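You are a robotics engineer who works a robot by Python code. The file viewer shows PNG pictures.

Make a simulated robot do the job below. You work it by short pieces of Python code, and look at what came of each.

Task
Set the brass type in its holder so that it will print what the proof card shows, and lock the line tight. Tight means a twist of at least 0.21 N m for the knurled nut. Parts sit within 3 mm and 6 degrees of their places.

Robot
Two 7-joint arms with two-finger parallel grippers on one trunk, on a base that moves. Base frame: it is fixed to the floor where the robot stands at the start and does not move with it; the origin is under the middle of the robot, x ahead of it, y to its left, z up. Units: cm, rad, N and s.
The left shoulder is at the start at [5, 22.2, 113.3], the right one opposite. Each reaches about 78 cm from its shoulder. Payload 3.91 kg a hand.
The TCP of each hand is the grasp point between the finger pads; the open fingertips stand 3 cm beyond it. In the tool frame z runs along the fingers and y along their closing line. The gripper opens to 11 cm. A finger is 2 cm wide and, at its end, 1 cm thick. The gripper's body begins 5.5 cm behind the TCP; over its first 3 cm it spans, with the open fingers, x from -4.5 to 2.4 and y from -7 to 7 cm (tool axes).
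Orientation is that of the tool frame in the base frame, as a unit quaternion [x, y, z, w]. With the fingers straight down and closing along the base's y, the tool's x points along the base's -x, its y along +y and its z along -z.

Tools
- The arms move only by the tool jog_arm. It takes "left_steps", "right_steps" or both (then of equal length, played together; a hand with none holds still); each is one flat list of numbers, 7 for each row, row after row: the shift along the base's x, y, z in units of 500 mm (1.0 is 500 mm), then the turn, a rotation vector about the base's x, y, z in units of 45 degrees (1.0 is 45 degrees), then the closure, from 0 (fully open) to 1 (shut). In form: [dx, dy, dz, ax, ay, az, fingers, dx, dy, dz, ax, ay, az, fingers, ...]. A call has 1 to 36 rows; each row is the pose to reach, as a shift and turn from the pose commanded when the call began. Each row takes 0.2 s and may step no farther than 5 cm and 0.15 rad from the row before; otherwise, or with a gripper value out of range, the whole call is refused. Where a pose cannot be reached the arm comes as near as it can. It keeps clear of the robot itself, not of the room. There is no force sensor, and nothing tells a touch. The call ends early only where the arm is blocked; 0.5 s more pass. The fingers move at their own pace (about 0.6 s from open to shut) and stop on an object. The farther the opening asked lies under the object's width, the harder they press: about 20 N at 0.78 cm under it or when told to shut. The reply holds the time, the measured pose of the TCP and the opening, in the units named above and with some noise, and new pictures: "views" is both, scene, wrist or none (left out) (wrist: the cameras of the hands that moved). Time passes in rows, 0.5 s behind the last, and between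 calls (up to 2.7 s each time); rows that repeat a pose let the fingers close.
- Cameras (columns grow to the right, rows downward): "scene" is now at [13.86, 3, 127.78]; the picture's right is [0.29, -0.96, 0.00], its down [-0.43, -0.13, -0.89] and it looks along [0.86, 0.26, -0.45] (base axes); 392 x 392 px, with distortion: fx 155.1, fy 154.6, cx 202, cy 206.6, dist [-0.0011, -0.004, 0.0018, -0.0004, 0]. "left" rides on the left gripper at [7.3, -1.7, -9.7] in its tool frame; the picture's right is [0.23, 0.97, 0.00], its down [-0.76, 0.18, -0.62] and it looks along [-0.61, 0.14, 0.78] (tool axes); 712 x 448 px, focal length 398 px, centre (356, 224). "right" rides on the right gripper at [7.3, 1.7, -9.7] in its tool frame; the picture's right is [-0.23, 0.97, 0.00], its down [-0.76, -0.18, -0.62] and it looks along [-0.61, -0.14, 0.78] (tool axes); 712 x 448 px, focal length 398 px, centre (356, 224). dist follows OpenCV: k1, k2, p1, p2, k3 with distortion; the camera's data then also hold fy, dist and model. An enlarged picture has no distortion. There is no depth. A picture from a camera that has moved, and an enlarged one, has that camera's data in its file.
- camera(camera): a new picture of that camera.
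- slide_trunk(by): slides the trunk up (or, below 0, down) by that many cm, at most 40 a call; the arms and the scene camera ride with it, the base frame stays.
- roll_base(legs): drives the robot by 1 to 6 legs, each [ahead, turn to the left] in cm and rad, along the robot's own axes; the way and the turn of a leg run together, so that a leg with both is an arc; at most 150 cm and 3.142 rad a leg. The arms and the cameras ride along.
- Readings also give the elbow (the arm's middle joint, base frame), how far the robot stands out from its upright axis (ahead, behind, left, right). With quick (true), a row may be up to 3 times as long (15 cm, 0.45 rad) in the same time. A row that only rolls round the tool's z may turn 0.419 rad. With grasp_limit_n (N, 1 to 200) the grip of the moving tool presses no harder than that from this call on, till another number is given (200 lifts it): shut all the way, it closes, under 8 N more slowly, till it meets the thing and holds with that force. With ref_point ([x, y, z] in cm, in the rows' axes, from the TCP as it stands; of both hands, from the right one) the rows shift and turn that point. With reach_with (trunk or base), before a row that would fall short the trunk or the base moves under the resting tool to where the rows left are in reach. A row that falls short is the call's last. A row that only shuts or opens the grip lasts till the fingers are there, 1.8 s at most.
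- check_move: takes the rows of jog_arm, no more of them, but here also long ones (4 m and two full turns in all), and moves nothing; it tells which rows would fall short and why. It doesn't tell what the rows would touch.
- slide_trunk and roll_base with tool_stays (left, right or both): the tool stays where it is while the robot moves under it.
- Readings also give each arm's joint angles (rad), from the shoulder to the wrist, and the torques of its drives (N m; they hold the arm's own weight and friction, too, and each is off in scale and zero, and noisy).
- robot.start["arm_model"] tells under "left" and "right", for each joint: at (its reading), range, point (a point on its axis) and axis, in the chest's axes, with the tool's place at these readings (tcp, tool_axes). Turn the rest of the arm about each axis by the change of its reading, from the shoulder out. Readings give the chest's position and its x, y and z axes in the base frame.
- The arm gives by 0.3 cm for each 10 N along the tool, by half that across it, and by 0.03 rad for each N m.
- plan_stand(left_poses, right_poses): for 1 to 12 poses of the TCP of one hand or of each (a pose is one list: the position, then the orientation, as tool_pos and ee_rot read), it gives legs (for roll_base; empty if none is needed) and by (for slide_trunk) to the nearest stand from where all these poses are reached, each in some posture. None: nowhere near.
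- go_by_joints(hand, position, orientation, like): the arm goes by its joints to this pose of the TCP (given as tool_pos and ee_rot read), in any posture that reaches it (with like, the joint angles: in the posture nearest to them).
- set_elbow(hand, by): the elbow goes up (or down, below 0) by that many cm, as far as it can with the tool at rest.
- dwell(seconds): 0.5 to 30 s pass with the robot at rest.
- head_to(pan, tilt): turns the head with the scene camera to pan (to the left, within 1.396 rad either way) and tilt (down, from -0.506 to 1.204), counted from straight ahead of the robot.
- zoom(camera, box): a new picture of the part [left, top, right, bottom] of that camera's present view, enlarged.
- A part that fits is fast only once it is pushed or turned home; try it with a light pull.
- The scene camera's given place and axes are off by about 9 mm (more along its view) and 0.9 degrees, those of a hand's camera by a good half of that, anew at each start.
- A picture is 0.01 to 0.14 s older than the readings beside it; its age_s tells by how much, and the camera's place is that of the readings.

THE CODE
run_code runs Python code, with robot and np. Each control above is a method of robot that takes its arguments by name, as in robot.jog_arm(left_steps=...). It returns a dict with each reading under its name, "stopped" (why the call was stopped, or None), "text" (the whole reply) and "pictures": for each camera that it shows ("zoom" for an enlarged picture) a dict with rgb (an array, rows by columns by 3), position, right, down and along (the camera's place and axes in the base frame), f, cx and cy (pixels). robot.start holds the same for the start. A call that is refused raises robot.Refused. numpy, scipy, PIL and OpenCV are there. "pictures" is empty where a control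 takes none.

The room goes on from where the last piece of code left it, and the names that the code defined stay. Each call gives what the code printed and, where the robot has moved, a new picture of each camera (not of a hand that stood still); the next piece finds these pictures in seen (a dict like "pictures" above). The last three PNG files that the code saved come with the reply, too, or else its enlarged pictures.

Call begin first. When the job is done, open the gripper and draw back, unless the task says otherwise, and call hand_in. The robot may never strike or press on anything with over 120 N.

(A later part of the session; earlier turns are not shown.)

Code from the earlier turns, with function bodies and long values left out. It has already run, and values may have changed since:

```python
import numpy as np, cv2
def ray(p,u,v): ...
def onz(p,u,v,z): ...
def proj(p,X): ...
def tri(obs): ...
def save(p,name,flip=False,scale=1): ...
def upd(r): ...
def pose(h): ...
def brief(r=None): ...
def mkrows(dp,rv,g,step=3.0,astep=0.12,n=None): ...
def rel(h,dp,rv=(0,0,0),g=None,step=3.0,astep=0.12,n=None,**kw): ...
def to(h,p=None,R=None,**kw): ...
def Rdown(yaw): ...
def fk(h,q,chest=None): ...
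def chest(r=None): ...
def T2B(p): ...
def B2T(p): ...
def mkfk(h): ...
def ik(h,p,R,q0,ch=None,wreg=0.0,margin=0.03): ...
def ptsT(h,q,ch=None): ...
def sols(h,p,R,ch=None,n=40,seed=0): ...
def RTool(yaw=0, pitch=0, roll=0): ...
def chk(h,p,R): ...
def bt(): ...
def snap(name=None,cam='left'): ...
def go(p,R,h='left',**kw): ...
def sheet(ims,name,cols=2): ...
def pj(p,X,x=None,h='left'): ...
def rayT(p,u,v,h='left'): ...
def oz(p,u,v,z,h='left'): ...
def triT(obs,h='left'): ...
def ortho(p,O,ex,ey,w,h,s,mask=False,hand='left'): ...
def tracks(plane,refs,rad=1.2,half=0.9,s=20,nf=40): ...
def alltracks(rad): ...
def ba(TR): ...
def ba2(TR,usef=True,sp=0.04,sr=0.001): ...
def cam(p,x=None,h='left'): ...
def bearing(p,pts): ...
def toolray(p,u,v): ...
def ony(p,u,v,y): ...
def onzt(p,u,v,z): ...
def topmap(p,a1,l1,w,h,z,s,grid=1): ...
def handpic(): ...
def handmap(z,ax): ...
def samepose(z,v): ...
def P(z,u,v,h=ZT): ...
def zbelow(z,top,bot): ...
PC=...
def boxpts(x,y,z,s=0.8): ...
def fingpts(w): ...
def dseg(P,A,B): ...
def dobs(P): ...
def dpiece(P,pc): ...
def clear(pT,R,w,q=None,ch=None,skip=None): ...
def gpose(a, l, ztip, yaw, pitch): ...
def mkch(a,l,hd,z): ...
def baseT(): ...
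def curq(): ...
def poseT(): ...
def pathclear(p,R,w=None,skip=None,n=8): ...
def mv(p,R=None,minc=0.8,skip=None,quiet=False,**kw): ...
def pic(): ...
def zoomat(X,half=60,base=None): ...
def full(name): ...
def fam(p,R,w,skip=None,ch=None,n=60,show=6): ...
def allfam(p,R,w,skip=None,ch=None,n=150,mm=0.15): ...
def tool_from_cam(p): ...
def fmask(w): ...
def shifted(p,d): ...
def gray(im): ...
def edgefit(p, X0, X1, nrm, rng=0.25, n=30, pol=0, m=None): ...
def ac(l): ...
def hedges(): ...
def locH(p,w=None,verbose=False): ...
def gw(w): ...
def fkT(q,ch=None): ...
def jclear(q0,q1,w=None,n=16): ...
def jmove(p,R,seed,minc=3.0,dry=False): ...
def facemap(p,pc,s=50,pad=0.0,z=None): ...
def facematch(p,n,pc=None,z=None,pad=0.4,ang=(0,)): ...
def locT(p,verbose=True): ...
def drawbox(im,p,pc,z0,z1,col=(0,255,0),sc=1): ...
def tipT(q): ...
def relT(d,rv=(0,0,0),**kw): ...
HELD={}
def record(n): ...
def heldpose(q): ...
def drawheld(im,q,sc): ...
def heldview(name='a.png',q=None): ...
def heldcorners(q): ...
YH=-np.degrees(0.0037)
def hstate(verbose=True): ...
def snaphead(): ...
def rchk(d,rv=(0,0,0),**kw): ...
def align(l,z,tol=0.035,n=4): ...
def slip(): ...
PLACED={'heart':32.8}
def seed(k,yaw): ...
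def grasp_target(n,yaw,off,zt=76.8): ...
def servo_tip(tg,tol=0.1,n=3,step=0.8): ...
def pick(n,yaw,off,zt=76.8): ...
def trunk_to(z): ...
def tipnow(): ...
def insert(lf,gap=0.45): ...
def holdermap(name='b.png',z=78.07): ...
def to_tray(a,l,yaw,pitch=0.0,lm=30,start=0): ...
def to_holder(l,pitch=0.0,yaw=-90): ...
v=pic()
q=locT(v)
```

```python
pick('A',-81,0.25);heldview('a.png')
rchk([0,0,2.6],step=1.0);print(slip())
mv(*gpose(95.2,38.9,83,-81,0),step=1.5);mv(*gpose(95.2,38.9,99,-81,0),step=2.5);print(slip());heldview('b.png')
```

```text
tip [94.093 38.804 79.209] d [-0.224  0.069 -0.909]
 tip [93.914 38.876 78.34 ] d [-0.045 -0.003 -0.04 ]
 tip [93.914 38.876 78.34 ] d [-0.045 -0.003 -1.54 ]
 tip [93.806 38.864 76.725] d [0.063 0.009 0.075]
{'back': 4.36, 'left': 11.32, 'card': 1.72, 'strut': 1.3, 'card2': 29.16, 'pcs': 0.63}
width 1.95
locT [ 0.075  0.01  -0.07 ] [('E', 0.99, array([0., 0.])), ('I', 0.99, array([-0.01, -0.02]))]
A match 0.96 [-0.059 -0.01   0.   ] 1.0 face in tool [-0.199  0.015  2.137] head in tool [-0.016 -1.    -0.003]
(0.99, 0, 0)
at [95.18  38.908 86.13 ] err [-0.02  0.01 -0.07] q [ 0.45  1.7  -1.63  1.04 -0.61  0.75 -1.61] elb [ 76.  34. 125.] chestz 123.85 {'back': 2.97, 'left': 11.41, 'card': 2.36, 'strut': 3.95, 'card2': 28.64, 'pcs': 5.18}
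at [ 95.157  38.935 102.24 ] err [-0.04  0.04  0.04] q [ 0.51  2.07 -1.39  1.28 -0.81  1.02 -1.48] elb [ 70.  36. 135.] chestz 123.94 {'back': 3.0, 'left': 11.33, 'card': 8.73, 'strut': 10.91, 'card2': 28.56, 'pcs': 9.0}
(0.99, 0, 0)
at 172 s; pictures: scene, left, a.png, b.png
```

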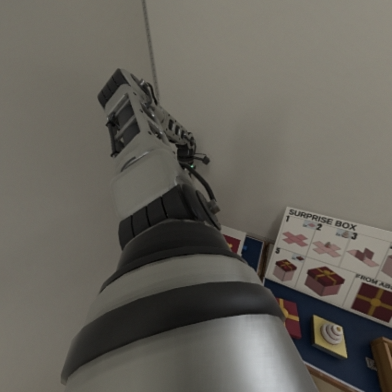

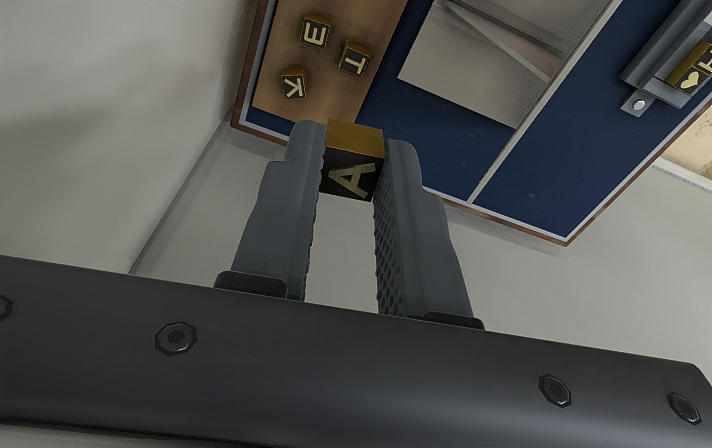

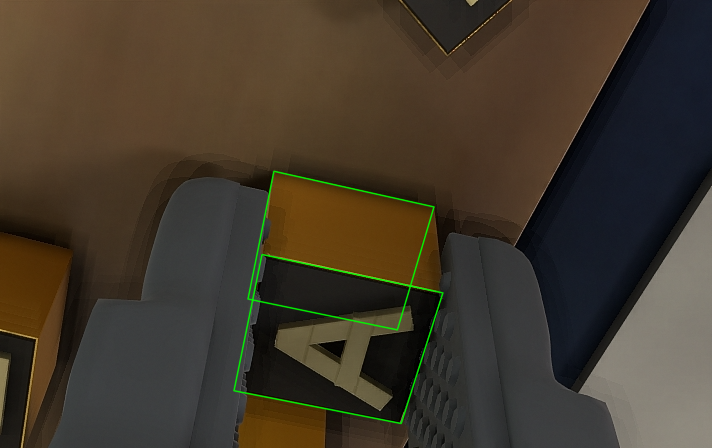

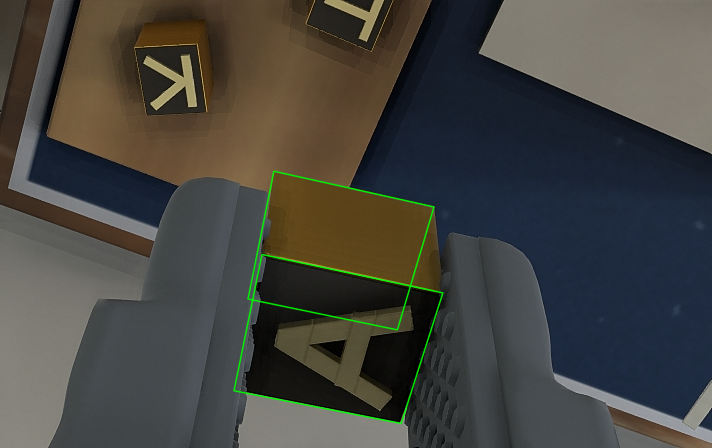

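```python
def place(n,lf,pitch=0.0,yaw=-90):
    to_holder(lf-0.7,pitch,yaw);print(slip())
    q,b,e=hstate();c,R=heldpose(q);print('head dir',R.apply([1,0,0]))
    rchk(np.array([ac(lf-.45),lf-.45,78.4])-b,step=1.0)
    insert(lf);PLACED[n]=lf
    rchk([0,-1,0]);return holdermap()
q=place('A',29.22)
```

```text
jat [ 81.976  32.882 102.47 ] q [ 0.32  2.45 -1.47  2.   -0.73  0.6  -1.52] want [ 0.3   2.44 -1.47  2.   -0.7   0.59 -1.55] t 174.0 None {'back': 3.09, 'left': 11.3, 'card': 6.18, 'strut': 7.99, 'card2': 24.33, 'pcs': 9.0, 'zmin': np.float64(102.2)}
jat [73.887 28.471 95.67 ] q [-0.06  2.35 -1.46  2.31 -0.43  0.04 -1.73] want [-0.07  2.36 -1.45  2.31 -0.3   0.05 -1.85] t 175.5 None {'back': 16.47, 'left': 15.71, 'card': 5.78, 'strut': 7.83, 'card2': 21.59, 'pcs': 9.0, 'zmin': np.float64(95.7)}
jat [67.624 28.503 85.18 ] q [-0.04  1.91 -1.6   2.26 -0.2  -0.36 -2.06] want [ 0.03  1.91 -1.65  2.26 -0.15 -0.36 -2.13] t 176.9 None {'back': 21.84, 'left': 15.38, 'card': 8.21, 'strut': 10.88, 'card2': 21.59, 'pcs': 9.0, 'zmin': np.float64(85.2)}
(0.93, 0, 0)
loc [-0.054 -0.056 -0.009] n 15 res 0.011
bottom [67.632 28.698 80.775] off a -0.012 tilt/yaw [ 0.22  0.01 -0.02] tip [67.647 28.49  81.932]
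head dir [ 1.    -0.004 -0.   ]
bottom [67.669 28.661 78.523] off a 0.025 tilt/yaw [0.13 0.06 0.15] tip [67.686 28.454 79.68 ]
bottom [67.613 28.801 77.075] off a -0.032 tilt/yaw [0.13 0.07 0.11] tip [67.63  28.595 78.232]
bottom [67.628 28.8   76.505] off a -0.017 tilt/yaw [0.13 0.12 0.11] tip [67.645 28.594 77.662]
(0.93, 0, 0)
bottom [67.686 28.844 76.077] off a 0.041 tilt/yaw [ 0.26 -0.04  0.04] tip [67.7   28.635 77.233]
(0.93, 0, 0)
bottom [67.678 29.057 76.066] off a 0.032 tilt/yaw [ 0.    0.12 -0.01] tip [67.695 28.854 77.224]
(0.94, 0, 0)
loc [ 0.042 -0.027  0.042] n 15 res 0.014
{'heart': (0.98, np.float64(32.88), np.float64(-0.02)), 'H': (0.98, np.float64(31.0), np.float64(0.0)), 'A': (0.98, np.float64(29.18), np.float64(0.0))}
at 184 s; pictures: scene, left, a.png
```

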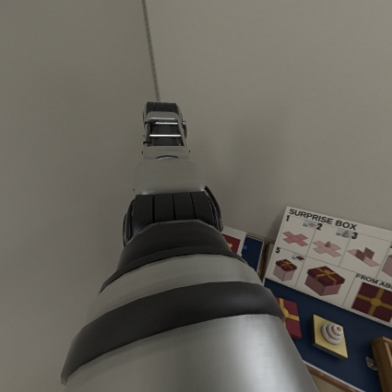

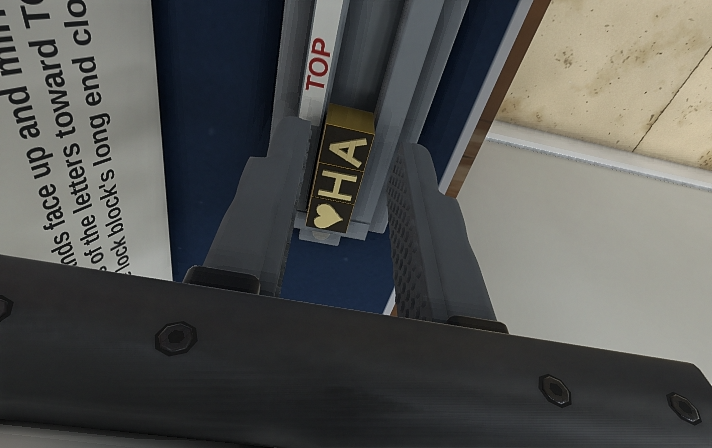

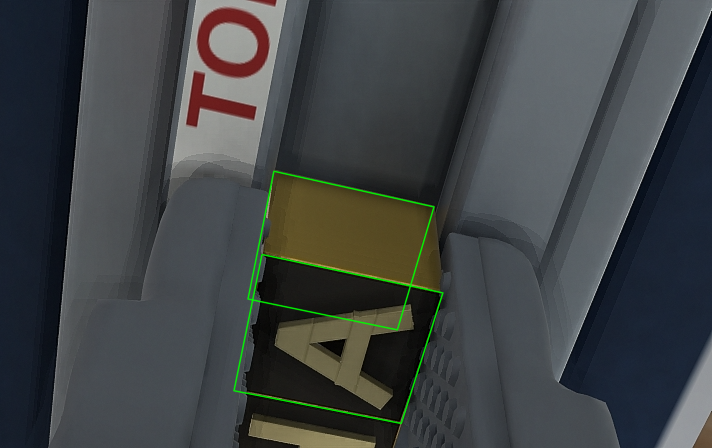

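```python
def fam2(p,R,w,skip,ch,n=120,mm=0.1):
    S=sols('left',T2B(p),R,ch,n);keep=[]
    for m,q in S:
        if m>mm and q[2]<0 and q[5]>0 and all(np.abs(q-k).max()>0.35 for k in keep):
            keep.append(q);o=clear(p,R,w,q,ch,skip);print('  ',round(m,2),q.round(2),ptsT('left',q,ch)[3].round(0),o)
for zc in(118,113):
    print('K',zc);t=grasp_target('K',-154.6,0.25);fam2(*gpose(*t,-154.6,0.12),2.9,'K',mkch(31.7,4.1,-0.9,zc))
print('N');t=grasp_target('N',-154.9,0.25);fam2(*gpose(*t,-154.9,0.18),2.7,'N',mkch(31.7,4.1,-0.9,124))
```

```text
K 118
K 113
   0.14 [ 2.13  2.01 -2.21  0.86 -1.7   1.21 -2.86] [ 68.  38. 106.] {'back': 2.46, 'left': 3.91, 'card': 0.26, 'strut': 3.09, 'card2': 31.84, 'pcs': 0.84}
   0.14 [-0.6   1.76 -1.09  0.86  0.22  0.76  2.86] [ 77.  30. 116.] {'back': 2.46, 'left': 3.91, 'card': 0.26, 'strut': 3.09, 'card2': 27.25, 'pcs': 0.84}
   0.14 [-1.01  1.82 -0.93  0.86  0.55  0.8   2.72] [ 79.  28. 115.] {'back': 2.46, 'left': 3.91, 'card': 0.26, 'strut': 3.09, 'card2': 24.63, 'pcs': 0.84}
   0.13 [ 1.76  1.9  -2.27  0.86 -1.29  1.03 -2.87] [ 70.  38. 110.] {'back': 2.46, 'left': 3.91, 'card': 0.26, 'strut': 3.09, 'card2': 31.84, 'pcs': 0.84}
N
   0.82 [-0.29  1.43 -0.52  1.13 -1.51  0.67 -2.18] [ 75.  32. 119.] {'back': 1.9, 'left': 15.92, 'card': 0.84, 'strut': 4.49, 'card2': 18.78, 'pcs': 0.48}
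   0.8 [ 0.31  1.49 -1.25  1.13 -1.37  0.58 -2.2 ] [ 77.  31. 120.] {'back': 1.9, 'left': 17.16, 'card': 0.84, 'strut': 4.49, 'card2': 18.78, 'pcs': 0.48}
   0.79 [ 0.72  1.49 -1.71  1.13 -1.3   0.55 -2.21] [ 77.  30. 121.] {'back': 1.9, 'left': 17.71, 'card': 0.84, 'strut': 4.49, 'card2': 18.78, 'pcs': 0.48}
   0.65 [-0.5   1.29 -0.08  1.13 -1.74  0.82 -2.19] [ 73.  34. 116.] {'back': 1.9, 'left': 14.49, 'card': 0.84, 'strut': 4.49, 'card2': 18.78, 'pcs': 0.48}
   0.31 [ 1.2   1.47 -2.26  1.13 -1.2   0.51 -2.24] [ 78.  29. 121.] {'back': 1.9, 'left': 18.54, 'card': 0.84, 'strut': 4.49, 'card2': 18.78, 'pcs': 0.48}
at 184 s; pictures: none, as the robot has not moved
```

```python
t=grasp_target('K',-154.6,0.25)
for zc in(114,110):
    print('K',zc);fam2(*gpose(*t,-154.6,0.02),2.9,'K',mkch(31.7,4.1,-0.9,zc),n=250,mm=0.05)
for z in(76.8,79,82,85,88,92,97):
    print(z,clear(*gpose(t[0],t[1],z,-154.6,0.02),2.9,skip='K'))
t=grasp_target('N',-154.9,0.25)
for pt in(0.1,0.14):
  for z in(76.8,79,82,85,88):
    print('N',pt,z,clear(*gpose(t[0],t[1],z,-154.9,pt),2.7,skip='N'))
```

```text
K 114
K 110
   0.18 [-0.96  1.79 -0.96  0.7   0.43  1.02  2.82] [ 78.  29. 112.] {'back': 1.63, 'left': 3.54, 'card': 1.67, 'strut': 4.42, 'card2': 24.5, 'pcs': 0.87}
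   0.07 [-0.53  1.74 -1.12  0.7   0.1   1.    2.94] [ 77.  31. 112.] {'back': 1.63, 'left': 3.54, 'card': 1.67, 'strut': 4.42, 'card2': 26.84, 'pcs': 0.87}
   0.06 [ 2.03  1.89 -2.2   0.7  -1.52  1.32 -2.94] [ 71.  37. 105.] {'back': 1.63, 'left': 3.54, 'card': 1.67, 'strut': 4.42, 'card2': 30.21, 'pcs': 0.87}
76.8 {'back': 1.63, 'left': 3.54, 'card': 1.67, 'strut': 4.42, 'card2': 37.5, 'pcs': 0.87}
79 {'back': 1.63, 'left': 3.54, 'card': 1.71, 'strut': 4.83, 'card2': 37.41, 'pcs': 1.51}
82 {'back': 1.63, 'left': 3.54, 'card': 2.33, 'strut': 5.84, 'card2': 37.35, 'pcs': 4.32}
85 {'back': 1.63, 'left': 3.54, 'card': 4.81, 'strut': 7.89, 'card2': 37.35, 'pcs': 7.28}
88 {'back': 1.63, 'left': 3.54, 'card': 7.65, 'strut': 10.42, 'card2': 37.38, 'pcs': 9.0}
92 {'back': 1.63, 'left': 3.54, 'card': 10.02, 'strut': 13.91, 'card2': 37.45, 'pcs': 9.0}
97 {'back': 1.63, 'left': 3.54, 'card': 10.95, 'strut': 15.2, 'card2': 37.71, 'pcs': 9.0}
N 0.1 76.8 {'back': 1.2, 'left': 21.66, 'card': 1.55, 'strut': 5.51, 'card2': 19.36, 'pcs': 0.48}
N 0.1 79 {'back': 1.2, 'left': 21.66, 'card': 1.75, 'strut': 5.84, 'card2': 19.17, 'pcs': 1.43}
N 0.1 82 {'back': 1.2, 'left': 21.66, 'card': 2.09, 'strut': 6.47, 'card2': 19.03, 'pcs': 4.25}
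N 0.1 85 {'back': 1.2, 'left': 21.66, 'card': 4.15, 'strut': 8.06, 'card2': 19.02, 'pcs': 7.21}
N 0.1 88 {'back': 1.2, 'left': 21.66, 'card': 6.91, 'strut': 9.88, 'card2': 19.11, 'pcs': 9.0}
N 0.14 76.8 {'back': 1.55, 'left': 21.81, 'card': 1.08, 'strut': 5.04, 'card2': 19.06, 'pcs': 0.48}
N 0.14 79 {'back': 1.55, 'left': 21.81, 'card': 1.2, 'strut': 5.36, 'card2': 18.88, 'pcs': 1.44}
N 0.14 82 {'back': 1.55, 'left': 21.81, 'card': 1.58, 'strut': 5.91, 'card2': 18.76, 'pcs': 4.21}
N 0.14 85 {'back': 1.55, 'left': 21.81, 'card': 3.56, 'strut': 7.45, 'card2': 18.76, 'pcs': 7.17}
N 0.14 88 {'back': 1.55, 'left': 21.81, 'card': 6.36, 'strut': 9.63, 'card2': 18.89, 'pcs': 9.0}
at 184 s; pictures: none, as the robot has not moved
```

```python
t=grasp_target('K',25.4,-0.25,76.9)
for pt in(-0.3,-0.35):
  for z in(76.9,80,83,86,90):
    print('K',pt,z,clear(*gpose(t[0],t[1],z,25.4,pt),2.9,skip='K'))
for zc in(124,118):
    print(zc);fam2(*gpose(*t,25.4,-0.33),2.9,'K',mkch(31.7,4.1,-0.9,zc),n=80,mm=0.3)
print('holder');allfam(*gpose(67.65,27,77.3,90,-0.33),2.0,n=80,mm=0.2)
print('holder hover');allfam(*gpose(67.65,27,81,90,-0.33),2.0,n=80,mm=0.1)
```

```text
K -0.3 76.9 {'back': 1.02, 'left': 3.86, 'card': 3.09, 'strut': 6.46, 'card2': 38.17, 'pcs': 0.78}
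K -0.3 80 {'back': 1.02, 'left': 3.86, 'card': 2.78, 'strut': 6.92, 'card2': 37.82, 'pcs': 2.15}
K -0.3 83 {'back': 1.02, 'left': 3.86, 'card': 3.26, 'strut': 7.69, 'card2': 37.55, 'pcs': 5.03}
K -0.3 86 {'back': 1.02, 'left': 3.86, 'card': 4.13, 'strut': 8.54, 'card2': 37.34, 'pcs': 8.0}
K -0.3 90 {'back': 1.02, 'left': 3.86, 'card': 6.17, 'strut': 10.35, 'card2': 37.17, 'pcs': 9.0}
K -0.35 76.9 {'back': 1.69, 'left': 4.18, 'card': 2.35, 'strut': 5.87, 'card2': 37.84, 'pcs': 0.77}
K -0.35 80 {'back': 1.69, 'left': 4.18, 'card': 2.39, 'strut': 6.31, 'card2': 37.5, 'pcs': 2.11}
K -0.35 83 {'back': 1.69, 'left': 4.18, 'card': 2.63, 'strut': 7.1, 'card2': 37.24, 'pcs': 4.99}
K -0.35 86 {'back': 1.69, 'left': 4.18, 'card': 3.65, 'strut': 8.08, 'card2': 37.04, 'pcs': 7.96}
K -0.35 90 {'back': 1.69, 'left': 4.18, 'card': 5.67, 'strut': 9.86, 'card2': 36.89, 'pcs': 9.0}
124
   0.8 [ 0.12  1.49 -1.63  0.83  0.05  0.33 -0.28] [ 76.  32. 120.] {'back': 1.42, 'left': 4.05, 'card': 2.63, 'strut': 6.1, 'card2': 30.8, 'pcs': 0.77}
   0.8 [-0.21  1.48 -1.23  0.83 -0.1   0.33 -0.19] [ 75.  33. 119.] {'back': 1.42, 'left': 4.05, 'card': 2.63, 'strut': 6.1, 'card2': 31.46, 'pcs': 0.77}
   0.65 [-0.5   1.47 -0.87  0.83 -0.26  0.34 -0.09] [ 75.  33. 119.] {'back': 1.42, 'left': 4.05, 'card': 2.63, 'strut': 6.1, 'card2': 32.16, 'pcs': 0.77}
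   0.4 [ 0.56  1.47 -2.17  0.83  0.27  0.34 -0.41] [ 76.  31. 120.] {'back': 1.42, 'left': 4.05, 'card': 2.55, 'strut': 6.1, 'card2': 29.8, 'pcs': 0.77}
   0.4 [-0.75  1.43 -0.51  0.83 -0.5   0.36  0.04] [ 74.  34. 119.] {'back': 1.42, 'left': 4.05, 'card': 2.63, 'strut': 6.1, 'card2': 33.14, 'pcs': 0.77}
118
   0.87 [ 0.06  1.7  -1.55  1.06 -0.01  0.32 -0.23] [ 75.  33. 120.] {'back': 1.42, 'left': 4.05, 'card': 2.63, 'strut': 6.1, 'card2': 31.35, 'pcs': 0.77}
   0.74 [-0.42  1.71 -1.19  1.06  0.29  0.33 -0.43] [ 76.  31. 120.] {'back': 1.42, 'left': 4.05, 'card': 2.51, 'strut': 6.1, 'card2': 29.8, 'pcs': 0.77}
   0.31 [ 2.27  2.22 -2.25  1.06 -2.02  1.    0.42] [ 64.  39. 106.] {'back': 1.42, 'left': 4.05, 'card': 2.63, 'strut': 6.1, 'card2': 34.41, 'pcs': 0.77}
holder
   0.31 [ 0.14  1.6  -1.51  2.2   0.59 -0.91  0.44] [ 76.  33. 123.] 15.24 6.83 20.45
   0.31 [-0.44  1.61 -0.94  2.2   0.58 -0.9   0.46] [ 76.  32. 123.] 15.67 6.83 20.45
   0.31 [ 0.84  1.61 -2.19  2.2   0.59 -0.93  0.42] [ 76.  33. 123.] 14.75 6.83 20.45
   0.31 [-0.81  0.04  0.58  2.2   0.14 -1.65 -1.11] [ 42.  32. 102.] 16.14 6.83 20.45
holder hover
   0.2 [-0.76  1.82 -0.69  2.32  0.56 -0.81  0.65] [ 79.  28. 127.] 19.68 8.47 21.52
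   0.2 [ 0.14  1.72 -1.48  2.32  0.62 -0.92  0.43] [ 76.  33. 126.] 14.92 8.47 21.52
   0.2 [ 0.91  1.76 -2.18  2.32  0.64 -1.    0.29] [ 73.  36. 125.] 12.18 8.47 21.52
   0.2 [-0.93  0.19  0.57  2.32  0.29 -1.72 -0.95] [ 44.  36. 105.] 11.94 8.47 21.52
   0.2 [ 2.73  1.39  2.15  2.32  0.59 -0.86  0.53] [ 77.  31. 127.] 17.15 8.47 21.52
   0.19 [ 1.08 -0.2   2.33  2.32  2.49  1.06  0.07] [ 65.  -8. 109.] 23.25 8.47 15.56
   0.13 [-0.52 -0.27  0.89  2.32 -0.09 -1.78 -1.59] [39. 21. 98.] 23.25 8.47 21.52
at 184 s; pictures: none, as the robot has not moved
```

```python
jmove(*gpose(74,29,92,-90,0),seed('mid',-90),minc=3.5)
jmove(*gpose(82,33,99.2,-30,0),seed('up',-30),minc=3.0)
t=grasp_target('K',25.4,-0.25,76.9)
jmove(*gpose(96,44.5,97,25.4,-0.34),[0.1,2.05,-1.55,1.45,-0.1,0.4,-0.2],minc=2.0)
mv(*gpose(t[0]-0.1,t[1]-0.1,88,25.4,-0.34),step=2.5);mv(*gpose(t[0]-0.1,t[1],79.3,25.4,-0.34),skip='K',step=2)
v=pic();q=locT(v);print(tipT(q),t)
```

```text
jat [73.99  28.993 95.26 ] q [-0.07  2.34 -1.46  2.3  -0.2   0.04 -1.97] want [-0.06  2.33 -1.47  2.3  -0.31  0.04 -1.86] t 185.3 None {'back': 20.93, 'left': 15.94, 'card': 7.3, 'strut': 10.33, 'card2': 20.87, 'pcs': 9.0, 'zmin': np.float64(83.9)}
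jat [ 82.033  32.969 102.39 ] q [ 0.3   2.45 -1.47  2.   -0.7   0.58 -0.51] want [ 0.3   2.45 -1.47  2.   -0.7   0.59 -0.5 ] t 187.5 None {'back': 11.81, 'left': 15.92, 'card': 5.27, 'strut': 7.47, 'card2': 21.78, 'pcs': 9.0, 'zmin': np.float64(95.2)}
jat [94.905 44.072 99.94 ] q [ 0.06  2.16 -1.52  1.48 -0.08  0.36 -0.14] want [ 0.06  2.16 -1.52  1.48 -0.09  0.35 -0.14] t 189.1 None {'back': 3.41, 'left': 5.56, 'card': 4.83, 'strut': 6.74, 'card2': 27.72, 'pcs': 9.0, 'zmin': np.float64(100.0)}
at [96.803 45.29  91.11 ] err [ 0.02 -0.09  0.09] q [ 0.07  1.87 -1.54  1.23 -0.09  0.32 -0.16] elb [ 75.  33. 131.] chestz 123.83 {'back': 1.64, 'left': 4.31, 'card': 4.43, 'strut': 8.78, 'card2': 36.08, 'pcs': 9.0}
at [96.949 45.57  82.26 ] err [ 0.17  0.09 -0.06] q [ 0.1   1.59 -1.59  0.98 -0.01  0.28 -0.23] elb [ 76.  33. 123.] chestz 123.83 {'back': 1.47, 'left': 4.05, 'card': 2.89, 'strut': 6.42, 'card2': 32.39, 'pcs': 1.51}
locT [ 0.256  0.11  -0.152] [('K', 0.99, array([0.02, 0.01])), ('L', 0.99, array([ 0., -0.])), ('T', 0.99, array([0., 0.]))]
[98.028 46.041 79.147] [97.844 45.943 76.9  ]
at 192 s; pictures: scene, left
```

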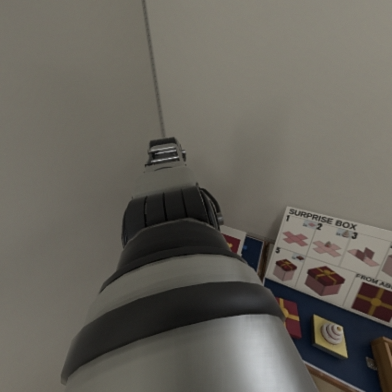

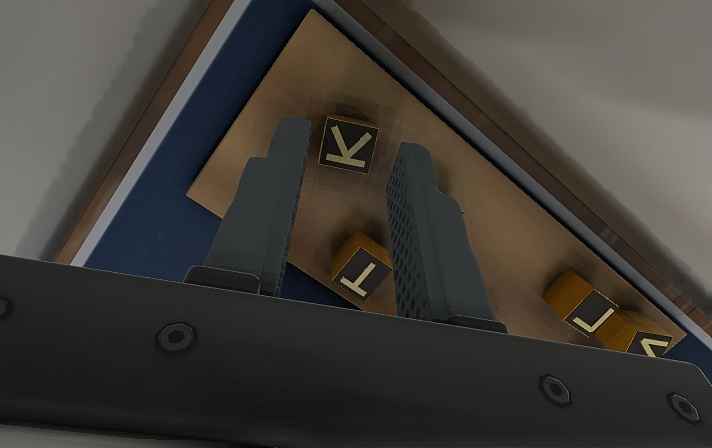

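```python
pick('K',25.4,-0.25,76.88);heldview('a.png')
rchk([-0.1,0,3.5],step=1.0);print(slip())
mv(*gpose(t[0]-0.2,t[1]-0.1,88,25.4,-0.34),step=2);mv(*gpose(96,44.5,99,25.4,-0.34),step=2.5);print(slip());heldview('b.png')
```

```text
tip [98.028 46.041 79.147] d [-0.184 -0.098 -0.767]
 tip [97.834 45.97  78.435] d [ 0.01  -0.027 -0.055]
 tip [97.834 45.97  78.435] d [ 0.01  -0.027 -1.555]
 tip [97.762 45.929 76.886] d [ 0.082  0.014 -0.006]
{'back': 1.63, 'left': 4.12, 'card': 2.42, 'strut': 5.92, 'card2': 31.42, 'pcs': 0.75}
width 1.96
no pieces matched
K match 0.96 [-0.163 -0.077  0.   ] 0.0 face in tool [0.582 0.056 2.496] head in tool [-0.003  1.     0.006]
(1.0, 0, 0)
at [96.506 45.483 91.07 ] err [-0.17  0.1   0.05] q [ 0.1   1.87 -1.57  1.23 -0.1   0.31 -0.16] elb [ 75.  33. 131.] chestz 124.04 {'back': 1.89, 'left': 4.12, 'card': 4.25, 'strut': 8.69, 'card2': 36.42, 'pcs': 9.0}
at [ 95.176  44.001 101.87 ] err [ 0.14 -0.04 -0.15] q [ 0.06  2.2  -1.51  1.48 -0.11  0.39 -0.12] elb [ 71.  31. 140.] chestz 124.04 {'back': 3.31, 'left': 5.64, 'card': 9.91, 'strut': 14.05, 'card2': 35.74, 'pcs': 9.0}
(1.0, 0, 0)
at 198 s; pictures: scene, left, a.png, b.png
```

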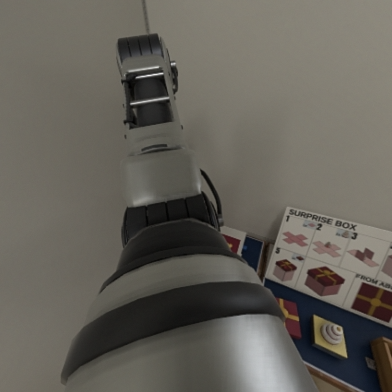

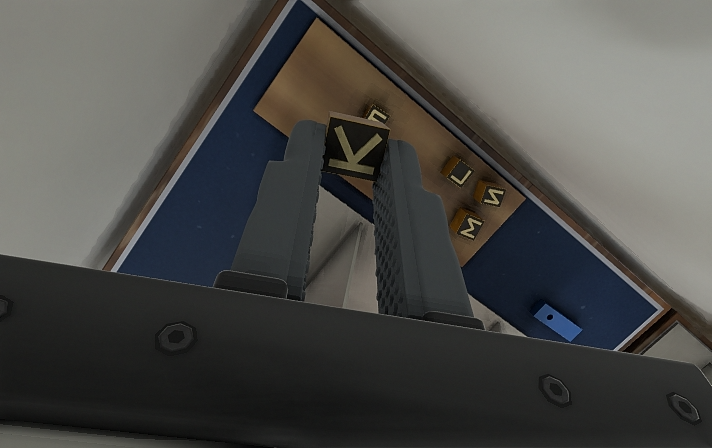

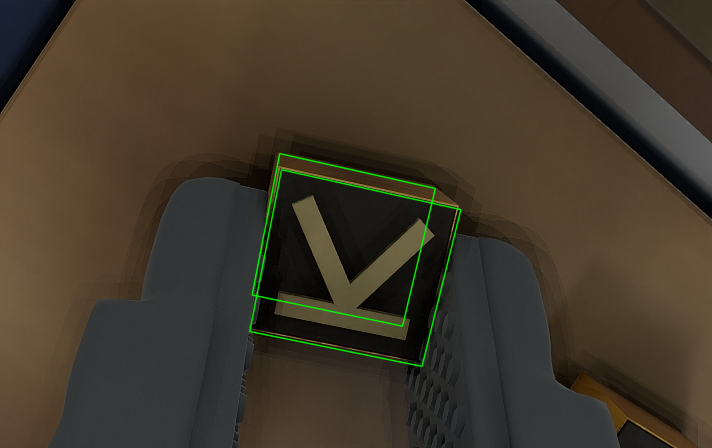

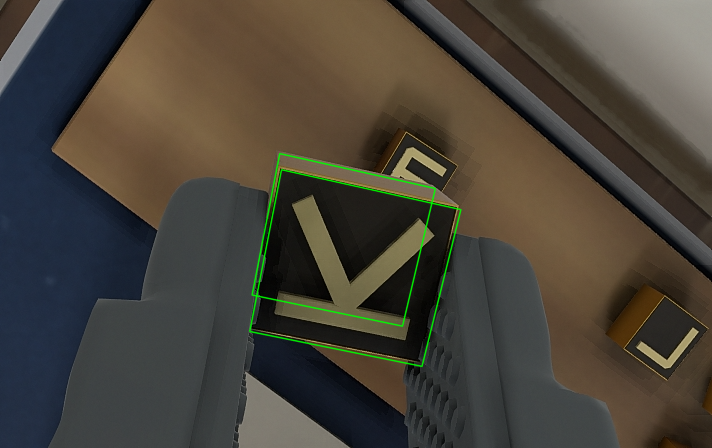

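```python
HELD['c']=HELD['c']+[0,-0.02,0]
jmove(*gpose(82,33,99.2,40,0),seed('up',40),minc=3.0)
jmove(*gpose(74,28,92.5,90,0),seed('mid',90),minc=3.5)
jmove(*gpose(67.65,26.6,81.5,90+YH,-0.34),[0.14,1.72,-1.48,2.32,0.62,-0.92,0.43],minc=3.5)
print(slip())
q,b,e=hstate();c,R=heldpose(q);print('head dir',R.apply([1,0,0]))
rchk(np.array([ac(26.9),26.9,78.4])-b,step=1.0)
q,b,e=hstate();heldview('a.png',q)
```

```text
jat [ 82.04   32.957 102.35 ] q [ 0.27  2.45 -1.46  2.   -0.65  0.58  0.68] want [ 0.3   2.44 -1.47  2.   -0.7   0.58  0.72] t 199.7 None {'back': 3.3, 'left': 5.6, 'card': 5.48, 'strut': 7.49, 'card2': 27.82, 'pcs': 9.0, 'zmin': np.float64(101.6)}
jat [73.968 28.081 95.55 ] q [-0.1   2.35 -1.42  2.32 -0.27  0.03  1.28] want [-0.1   2.36 -1.42  2.32 -0.3   0.04  1.31] t 201.1 None {'back': 14.43, 'left': 13.4, 'card': 5.71, 'strut': 8.54, 'card2': 25.27, 'pcs': 9.0, 'zmin': np.float64(95.7)}
jat [67.632 25.558 84.52 ] q [ 0.09  1.71 -1.42  2.32  0.65 -0.94  0.42] want [ 0.15  1.72 -1.46  2.33  0.65 -0.95  0.41] t 204.0 None {'back': 21.05, 'left': 14.91, 'card': 4.89, 'strut': 10.74, 'card2': 21.23, 'pcs': 9.0, 'zmin': np.float64(84.5)}
(0.97, 0, 0)
loc [-0.051  0.021 -0.022] n 17 res 0.009
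bottom [67.62  26.897 80.118] off a -0.018 tilt/yaw [0.01 0.25 0.14] tip [67.59  26.581 81.481]
head dir [ 1.    -0.001 -0.004]
loc [-0.003  0.015 -0.013] n 14 res 0.014
bottom [67.63  26.823 78.423] off a -0.007 tilt/yaw [-0.11  0.2   0.2 ] tip [67.599 26.51  79.786]
at 205 s; pictures: scene, left, a.png
```

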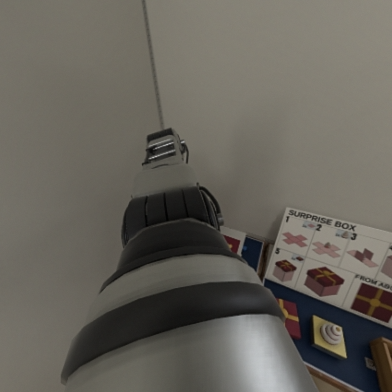

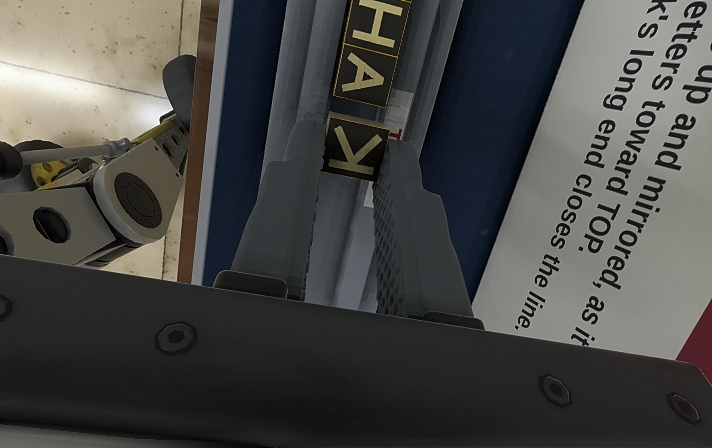

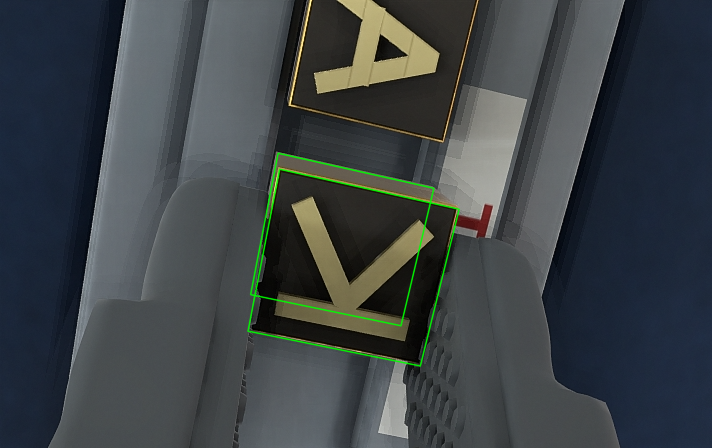

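```python
insert(27.42);PLACED['K']=27.4
rchk([0,2.5,0]);q=holdermap()
```

```text
bottom [67.63  26.823 78.423] off a -0.007 tilt/yaw [-0.11  0.2   0.2 ] tip [67.599 26.51  79.786]
bottom [67.655 26.99  77.112] off a 0.017 tilt/yaw [-0.05  0.3   0.26] tip [67.627 26.675 78.475]
bottom [67.683 27.032 76.543] off a 0.045 tilt/yaw [0.04 0.16 0.27] tip [67.651 26.716 77.906]
(0.97, 0, 0)
bottom [67.678 27.032 76.035] off a 0.04 tilt/yaw [0.02 0.22 0.17] tip [67.647 26.716 77.398]
(0.97, 0, 0)
bottom [67.67  27.362 76.031] off a 0.031 tilt/yaw [-0.01  0.23  0.18] tip [67.639 27.047 77.393]
(0.97, 0, 0)
loc [ 0.038  0.058 -0.013] n 16 res 0.014
{'heart': (1.0, np.float64(32.84), np.float64(0.02)), 'H': (0.97, np.float64(30.96), np.float64(0.02)), 'A': (0.99, np.float64(29.14), np.float64(0.04)), 'K': (0.99, np.float64(27.3), np.float64(0.06))}
at 211 s; pictures: scene, left, a.png
```

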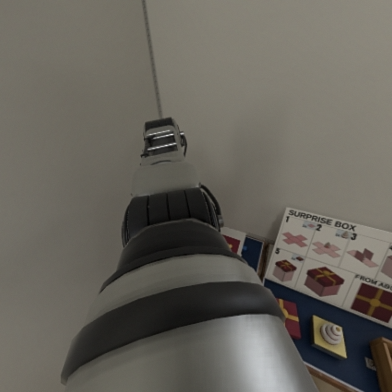

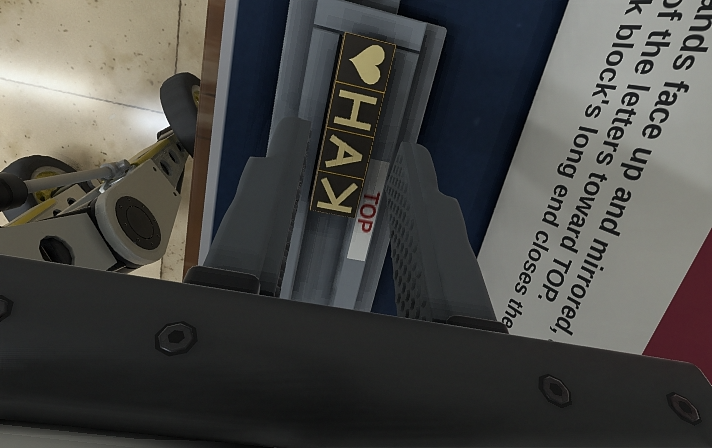

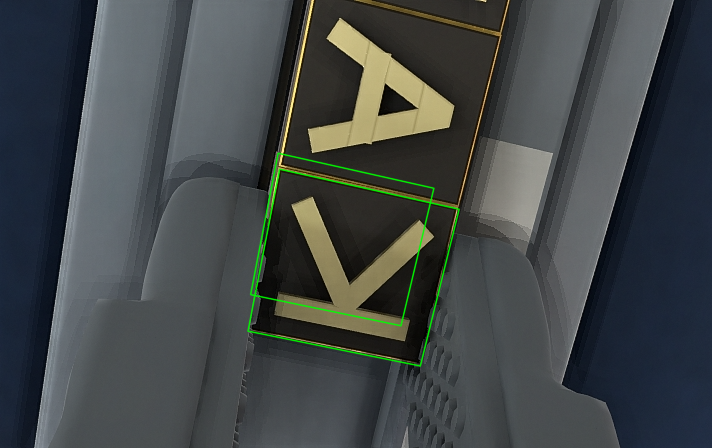

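```python
PLACED.update(K=27.35)
t=grasp_target('I',-115.2,0.55)
for pt in(0,-0.08,-0.15):
  for z in(76.8,79.2,82,85):
    print('I',pt,z,clear(*gpose(t[0],t[1],z,-115.2,pt),2.9,skip='I'))
mv(*gpose(69,29,84,90,-0.2))
jmove(*gpose(74,29,92,30,0),seed('mid',30),minc=3.5)
jmove(*gpose(82,33,99.2,-90,0),seed('up',-90),minc=3.0)
jmove(*gpose(95.3,34.6,98,-115.2,-0.08),seed('tray',-115),minc=2.0)
```

```text
I 0 76.8 {'back': 3.68, 'left': 16.43, 'card': 1.96, 'strut': 1.27, 'card2': 23.59, 'pcs': 1.06}
I 0 79.2 {'back': 3.68, 'left': 16.43, 'card': 1.3, 'strut': 1.7, 'card2': 23.32, 'pcs': 1.8}
I 0 82 {'back': 3.68, 'left': 16.43, 'card': 1.33, 'strut': 2.24, 'card2': 23.07, 'pcs': 4.38}
I 0 85 {'back': 3.68, 'left': 16.43, 'card': 1.57, 'strut': 3.46, 'card2': 22.92, 'pcs': 7.33}
I -0.08 76.8 {'back': 3.2, 'left': 15.45, 'card': 2.31, 'strut': 1.31, 'card2': 24.82, 'pcs': 1.05}
I -0.08 79.2 {'back': 3.2, 'left': 15.45, 'card': 1.75, 'strut': 1.82, 'card2': 24.55, 'pcs': 1.77}
I -0.08 82 {'back': 3.2, 'left': 15.45, 'card': 1.67, 'strut': 2.42, 'card2': 24.32, 'pcs': 4.34}
I -0.08 85 {'back': 3.2, 'left': 15.45, 'card': 1.9, 'strut': 3.69, 'card2': 24.09, 'pcs': 7.28}
I -0.15 76.8 {'back': 2.8, 'left': 14.61, 'card': 2.65, 'strut': 1.57, 'card2': 25.93, 'pcs': 1.05}
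I -0.15 79.2 {'back': 2.8, 'left': 14.61, 'card': 2.15, 'strut': 2.09, 'card2': 25.58, 'pcs': 1.74}
I -0.15 82 {'back': 2.8, 'left': 14.61, 'card': 1.96, 'strut': 2.68, 'card2': 25.22, 'pcs': 4.28}
I -0.15 85 {'back': 2.8, 'left': 14.61, 'card': 2.17, 'strut': 3.93, 'card2': 24.94, 'pcs': 7.21}
at [69.035 28.51  87.14 ] err [0.04 0.15 0.  ] q [ 0.04  1.94 -1.51  2.33  0.5  -0.57  0.47] elb [ 75.  32. 133.] chestz 124.27 {'back': 22.0, 'left': 15.65, 'card': 8.44, 'strut': 12.75, 'card2': 24.78, 'pcs': 9.0}
jat [73.961 29.106 95.67 ] q [-0.07  2.33 -1.46  2.29 -0.18  0.04  0.11] want [-0.07  2.32 -1.46  2.29 -0.31  0.03  0.24] t 214.2 None {'back': 21.51, 'left': 15.65, 'card': 6.22, 'strut': 11.55, 'card2': 23.63, 'pcs': 9.0, 'zmin': np.float64(87.2)}
jat [ 81.945  33.058 102.63 ] q [ 0.33  2.44 -1.48  2.   -0.74  0.6  -1.52] want [ 0.3   2.43 -1.47  2.   -0.7   0.58 -1.55] t 216.7 None {'back': 15.13, 'left': 15.87, 'card': 5.42, 'strut': 7.5, 'card2': 23.58, 'pcs': 9.0, 'zmin': np.float64(95.6)}
jat [ 95.572  34.94  101.45 ] q [ 0.47  2.03 -1.33  1.3  -0.76  1.04 -2.04] want [ 0.48  2.02 -1.33  1.3  -0.78  1.04 -2.03] t 218.3 None {'back': 2.24, 'left': 12.62, 'card': 5.82, 'strut': 7.68, 'card2': 24.06, 'pcs': 9.0, 'zmin': np.float64(101.2)}
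at 218 s; pictures: scene, left
```

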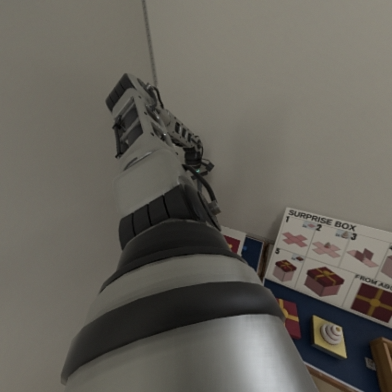

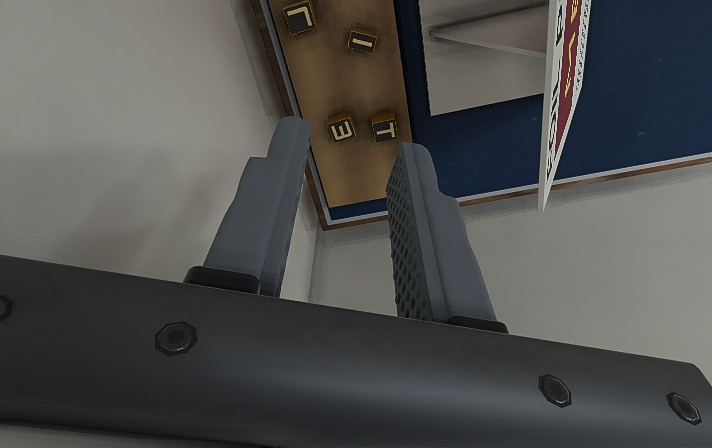

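```python
mv(*gpose(95.2,34.4,83,-115.2,0),step=2.5);mv(*gpose(t[0]+0.05,t[1],79.2,-115.2,0),skip='I',step=1.5)
v=pic();q=locT(v);print(tipT(q),t)
pick('I',-115.2,0.55,76.82);heldview('a.png')
rchk([0,0,2.6],step=1.0);print(slip())
mv(*gpose(95.2,34.4,83,-115.2,0),step=1.5);mv(*gpose(95.2,34.4,99,-115.2,0),step=2.5);print(slip());heldview('b.png')
```

```text
at [95.089 34.406 86.21 ] err [-0.11  0.01  0.01] q [ 0.39  1.7  -1.47  1.18 -0.82  0.71 -1.99] elb [ 75.  33. 126.] chestz 124.27 {'back': 2.88, 'left': 14.6, 'card': 2.08, 'strut': 3.13, 'card2': 23.24, 'pcs': 5.26}
at [94.444 34.097 82.3  ] err [ 0.06 -0.17 -0.1 ] q [ 0.36  1.61 -1.5   1.13 -0.79  0.64 -2.  ] elb [ 76.  33. 124.] chestz 124.27 {'back': 3.58, 'left': 15.34, 'card': 1.4, 'strut': 1.88, 'card2': 23.05, 'pcs': 1.62}
locT [ 0.116 -0.01  -0.163] [('E', 0.97, array([-0.  ,  0.02])), ('I', 0.98, array([ 0.02, -0.01])), ('L', 0.99, array([ 0., -0.]))]
[94.563 34.144 79.028] [94.336 34.272 76.8  ]
 tip [94.563 34.144 79.028] d [-0.227  0.128 -0.708]
 tip [94.396 34.272 78.446] d [-0.06   0.    -0.126]
 tip [94.262 34.206 78.31 ]
 tip [94.262 34.206 78.31 ] d [ 0.074  0.067 -1.49 ]
 tip [94.292 34.367 76.865] d [ 0.044 -0.094 -0.045]
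{'back': 3.74, 'left': 15.89, 'card': 1.87, 'strut': 1.22, 'card2': 23.51, 'pcs': 1.12}
width 1.94
locT [ 0.067 -0.04   0.018] [('L', 0.99, array([ 0., -0.]))]
I match 0.94 [-0.163  0.077  0.   ] 0.0 face in tool [-0.528  0.05   2.399] head in tool [-0.001 -1.    -0.002]
(0.99, 0, 0)
at [95.136 34.214 86.29 ] err [-0.06 -0.19  0.09] q [ 0.37  1.7  -1.45  1.18 -0.81  0.71 -2.  ] elb [ 75.  34. 126.] chestz 124.27 {'back': 2.88, 'left': 14.65, 'card': 2.1, 'strut': 3.22, 'card2': 23.03, 'pcs': 5.4}
at [ 95.365  34.49  102.26 ] err [0.16 0.09 0.06] q [ 0.45  2.08 -1.29  1.4  -0.86  0.98 -1.93] elb [ 70.  35. 136.] chestz 124.27 {'back': 2.67, 'left': 12.85, 'card': 8.83, 'strut': 10.73, 'card2': 23.6, 'pcs': 9.0}
(0.93, 0, 0)
at 228 s; pictures: scene, left, a.png, b.png
```

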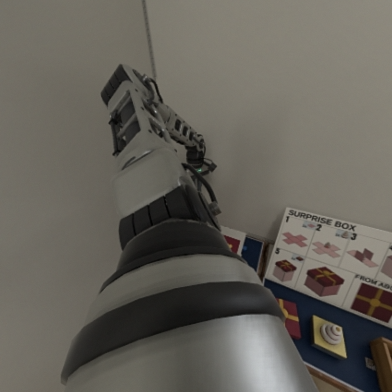

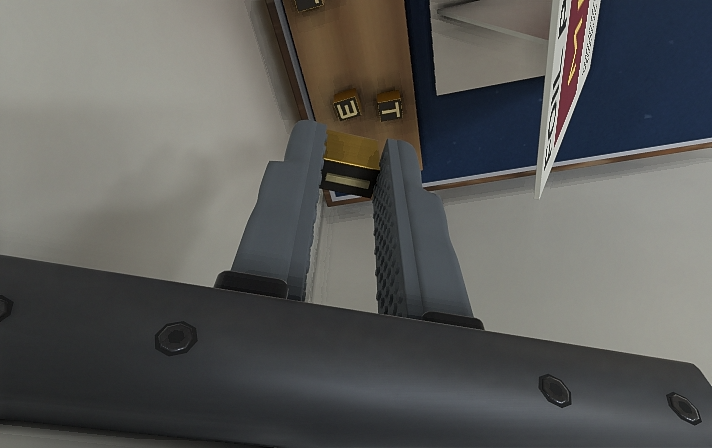

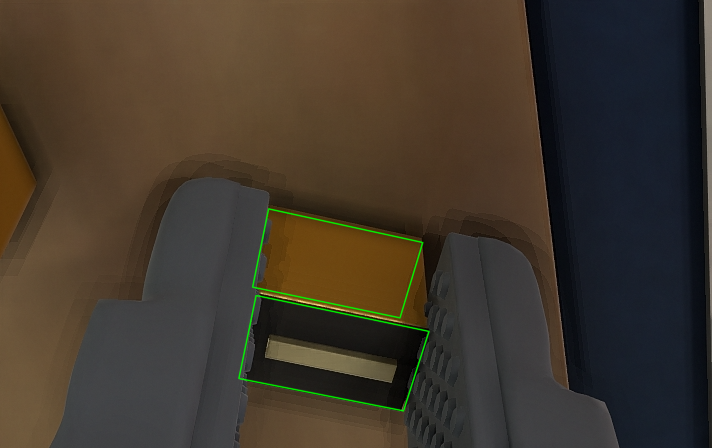

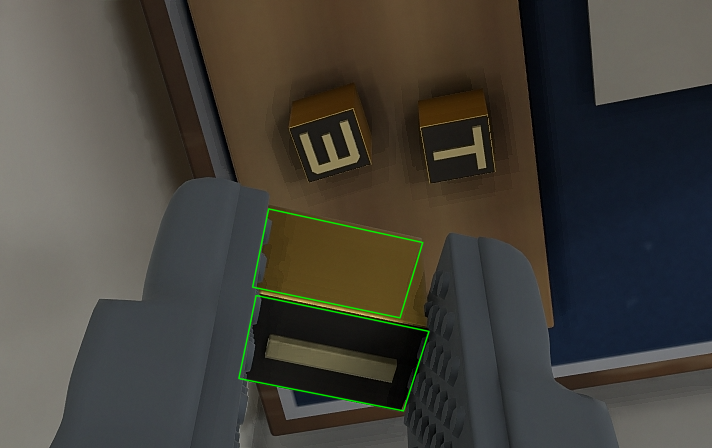

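```python
HELD['c']=HELD['c']+[0.05,-0.015,-0.07];HELD['w']=1.2
q=place('I',25.87)
```

```text
jat [ 82.154  33.058 102.91 ] q [ 0.32  2.44 -1.47  2.   -0.72  0.6  -1.53] want [ 0.3   2.43 -1.47  2.   -0.7   0.58 -1.55] t 230.5 None {'back': 2.73, 'left': 12.85, 'card': 6.08, 'strut': 7.91, 'card2': 23.35, 'pcs': 9.0, 'zmin': np.float64(102.1)}
jat [74.052 27.033 95.99 ] q [-0.14  2.36 -1.37  2.33 -0.43  0.02 -1.68] want [-0.15  2.35 -1.36  2.33 -0.29  0.01 -1.81] t 232.0 None {'back': 16.48, 'left': 15.57, 'card': 5.91, 'strut': 8.32, 'card2': 20.48, 'pcs': 9.0, 'zmin': np.float64(95.7)}
jat [67.647 25.188 85.39 ] q [-0.07  1.88 -1.48  2.31  0.05 -0.43 -2.27] want [-0.01  1.87 -1.52  2.31  0.09 -0.44 -2.32] t 233.5 None {'back': 21.36, 'left': 15.64, 'card': 7.9, 'strut': 11.93, 'card2': 18.88, 'pcs': 9.0, 'zmin': np.float64(85.2)}
(0.8, -2, -1)
loc [ 0.026  0.004 -0.05 ] n 17 res 0.012
bottom [67.658 25.577 80.907] off a 0.025 tilt/yaw [-0.74 -0.04 -0.25] tip [67.689 25.125 82.257]
head dir [ 1.    -0.008  0.001]
bottom [67.642 25.395 78.67 ] off a 0.01 tilt/yaw [-0.76 -0.01 -0.14] tip [67.674 24.943 80.02 ]
bottom [67.591 25.461 76.855] off a -0.042 tilt/yaw [-0.01 -0.13 -0.11] tip [67.62  24.992 78.199]
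bottom [67.652 25.378 77.042] off a 0.02 tilt/yaw [-0.02 -0.11 -0.09] tip [67.682 24.909 78.386]
bottom [67.603 25.353 76.553] off a -0.029 tilt/yaw [ 0.01 -0.11 -0.1 ] tip [67.633 24.883 77.897]
(0.96, 2, 0)
Traceback (most recent call last):
  File "code65", line 3, in <module>
    q=place('I',25.87)
  File "code55", line 6, in place
    insert(lf);PLACED[n]=lf
    ~~~~~~^^^^
  File "code51", line 6, in insert
    if b[2]>76.72 or abs(s[1])+abs(s[2])>1: heldview('a.png',q);raise RuntimeError('did not enter')
                                                                ^^^^^^^^^^^^^^^^^^^^^^^^^^^^^^^^^^^
RuntimeError: did not enter
at 237 s; pictures: scene, left, a.png
```

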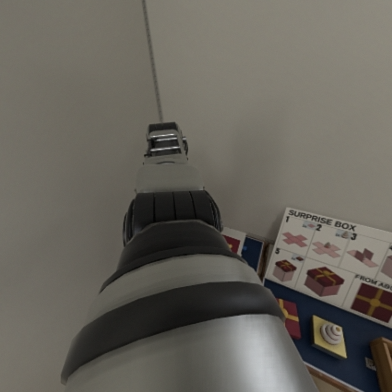

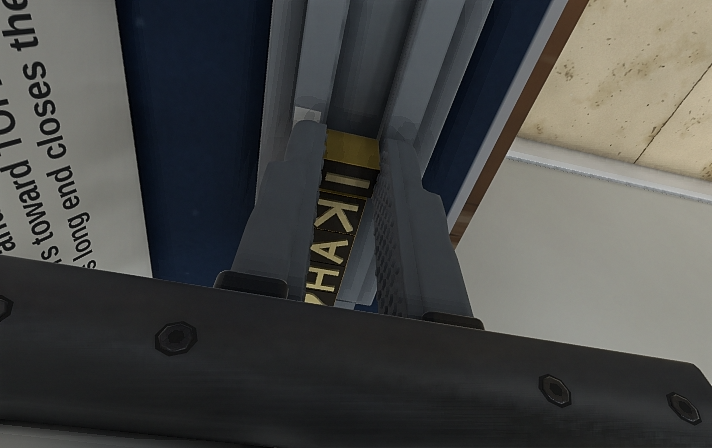

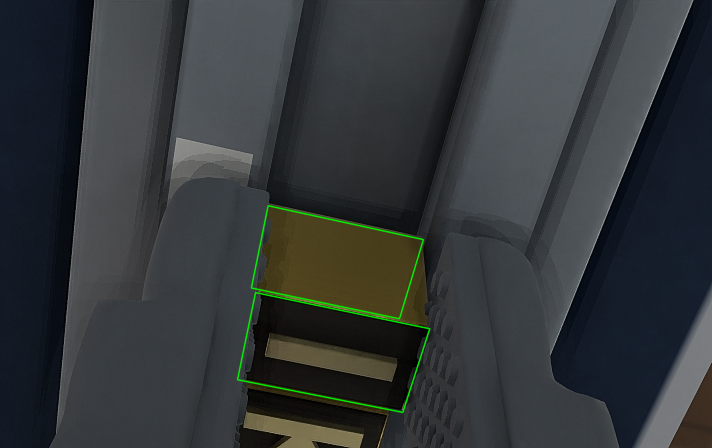

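```python
def finish(lf):
    q,b,e=hstate(False)
    rchk([np.clip(ac(b[1])-b[0],-.05,.05),0,75.98-b[2]],step=0.2);q,b,e=hstate(False);print(slip())
    rchk([0,lf-b[1]+0.03,0],step=0.2);q,b,e=hstate(False);print(slip());heldview('a.png',q)
    rel('left',[0,0,0],g=gw(2.9));rchk([0,0,3.5],step=1.0)
finish(25.87);PLACED['I']=25.85
rchk([0,0.5,0]);q=holdermap()
```

```text
bottom [67.603 25.352 76.553] off a -0.029 tilt/yaw [ 0.01 -0.11 -0.1 ] tip [67.633 24.883 77.897]
bottom [67.626 25.512 76.017] off a -0.007 tilt/yaw [ 0.06 -0.2  -0.03] tip [67.655 25.041 77.36 ]
(0.97, 2, 0)
bottom [67.636 25.764 76.004] off a 0.002 tilt/yaw [-0.15 -0.04 -0.14] tip [67.667 25.298 77.349]
(0.95, 2, 0)
loc [-0.032  0.006 -0.123] n 17 res 0.01
{'heart': (0.97, np.float64(32.92), np.float64(-0.0)), 'H': (0.98, np.float64(31.04), np.float64(-0.0)), 'A': (0.98, np.float64(29.22), np.float64(0.02)), 'K': (0.99, np.float64(27.39), np.float64(0.04)), 'I': (0.98, np.float64(25.85), np.float64(-0.02))}
at 241 s; pictures: scene, left, a.png
```

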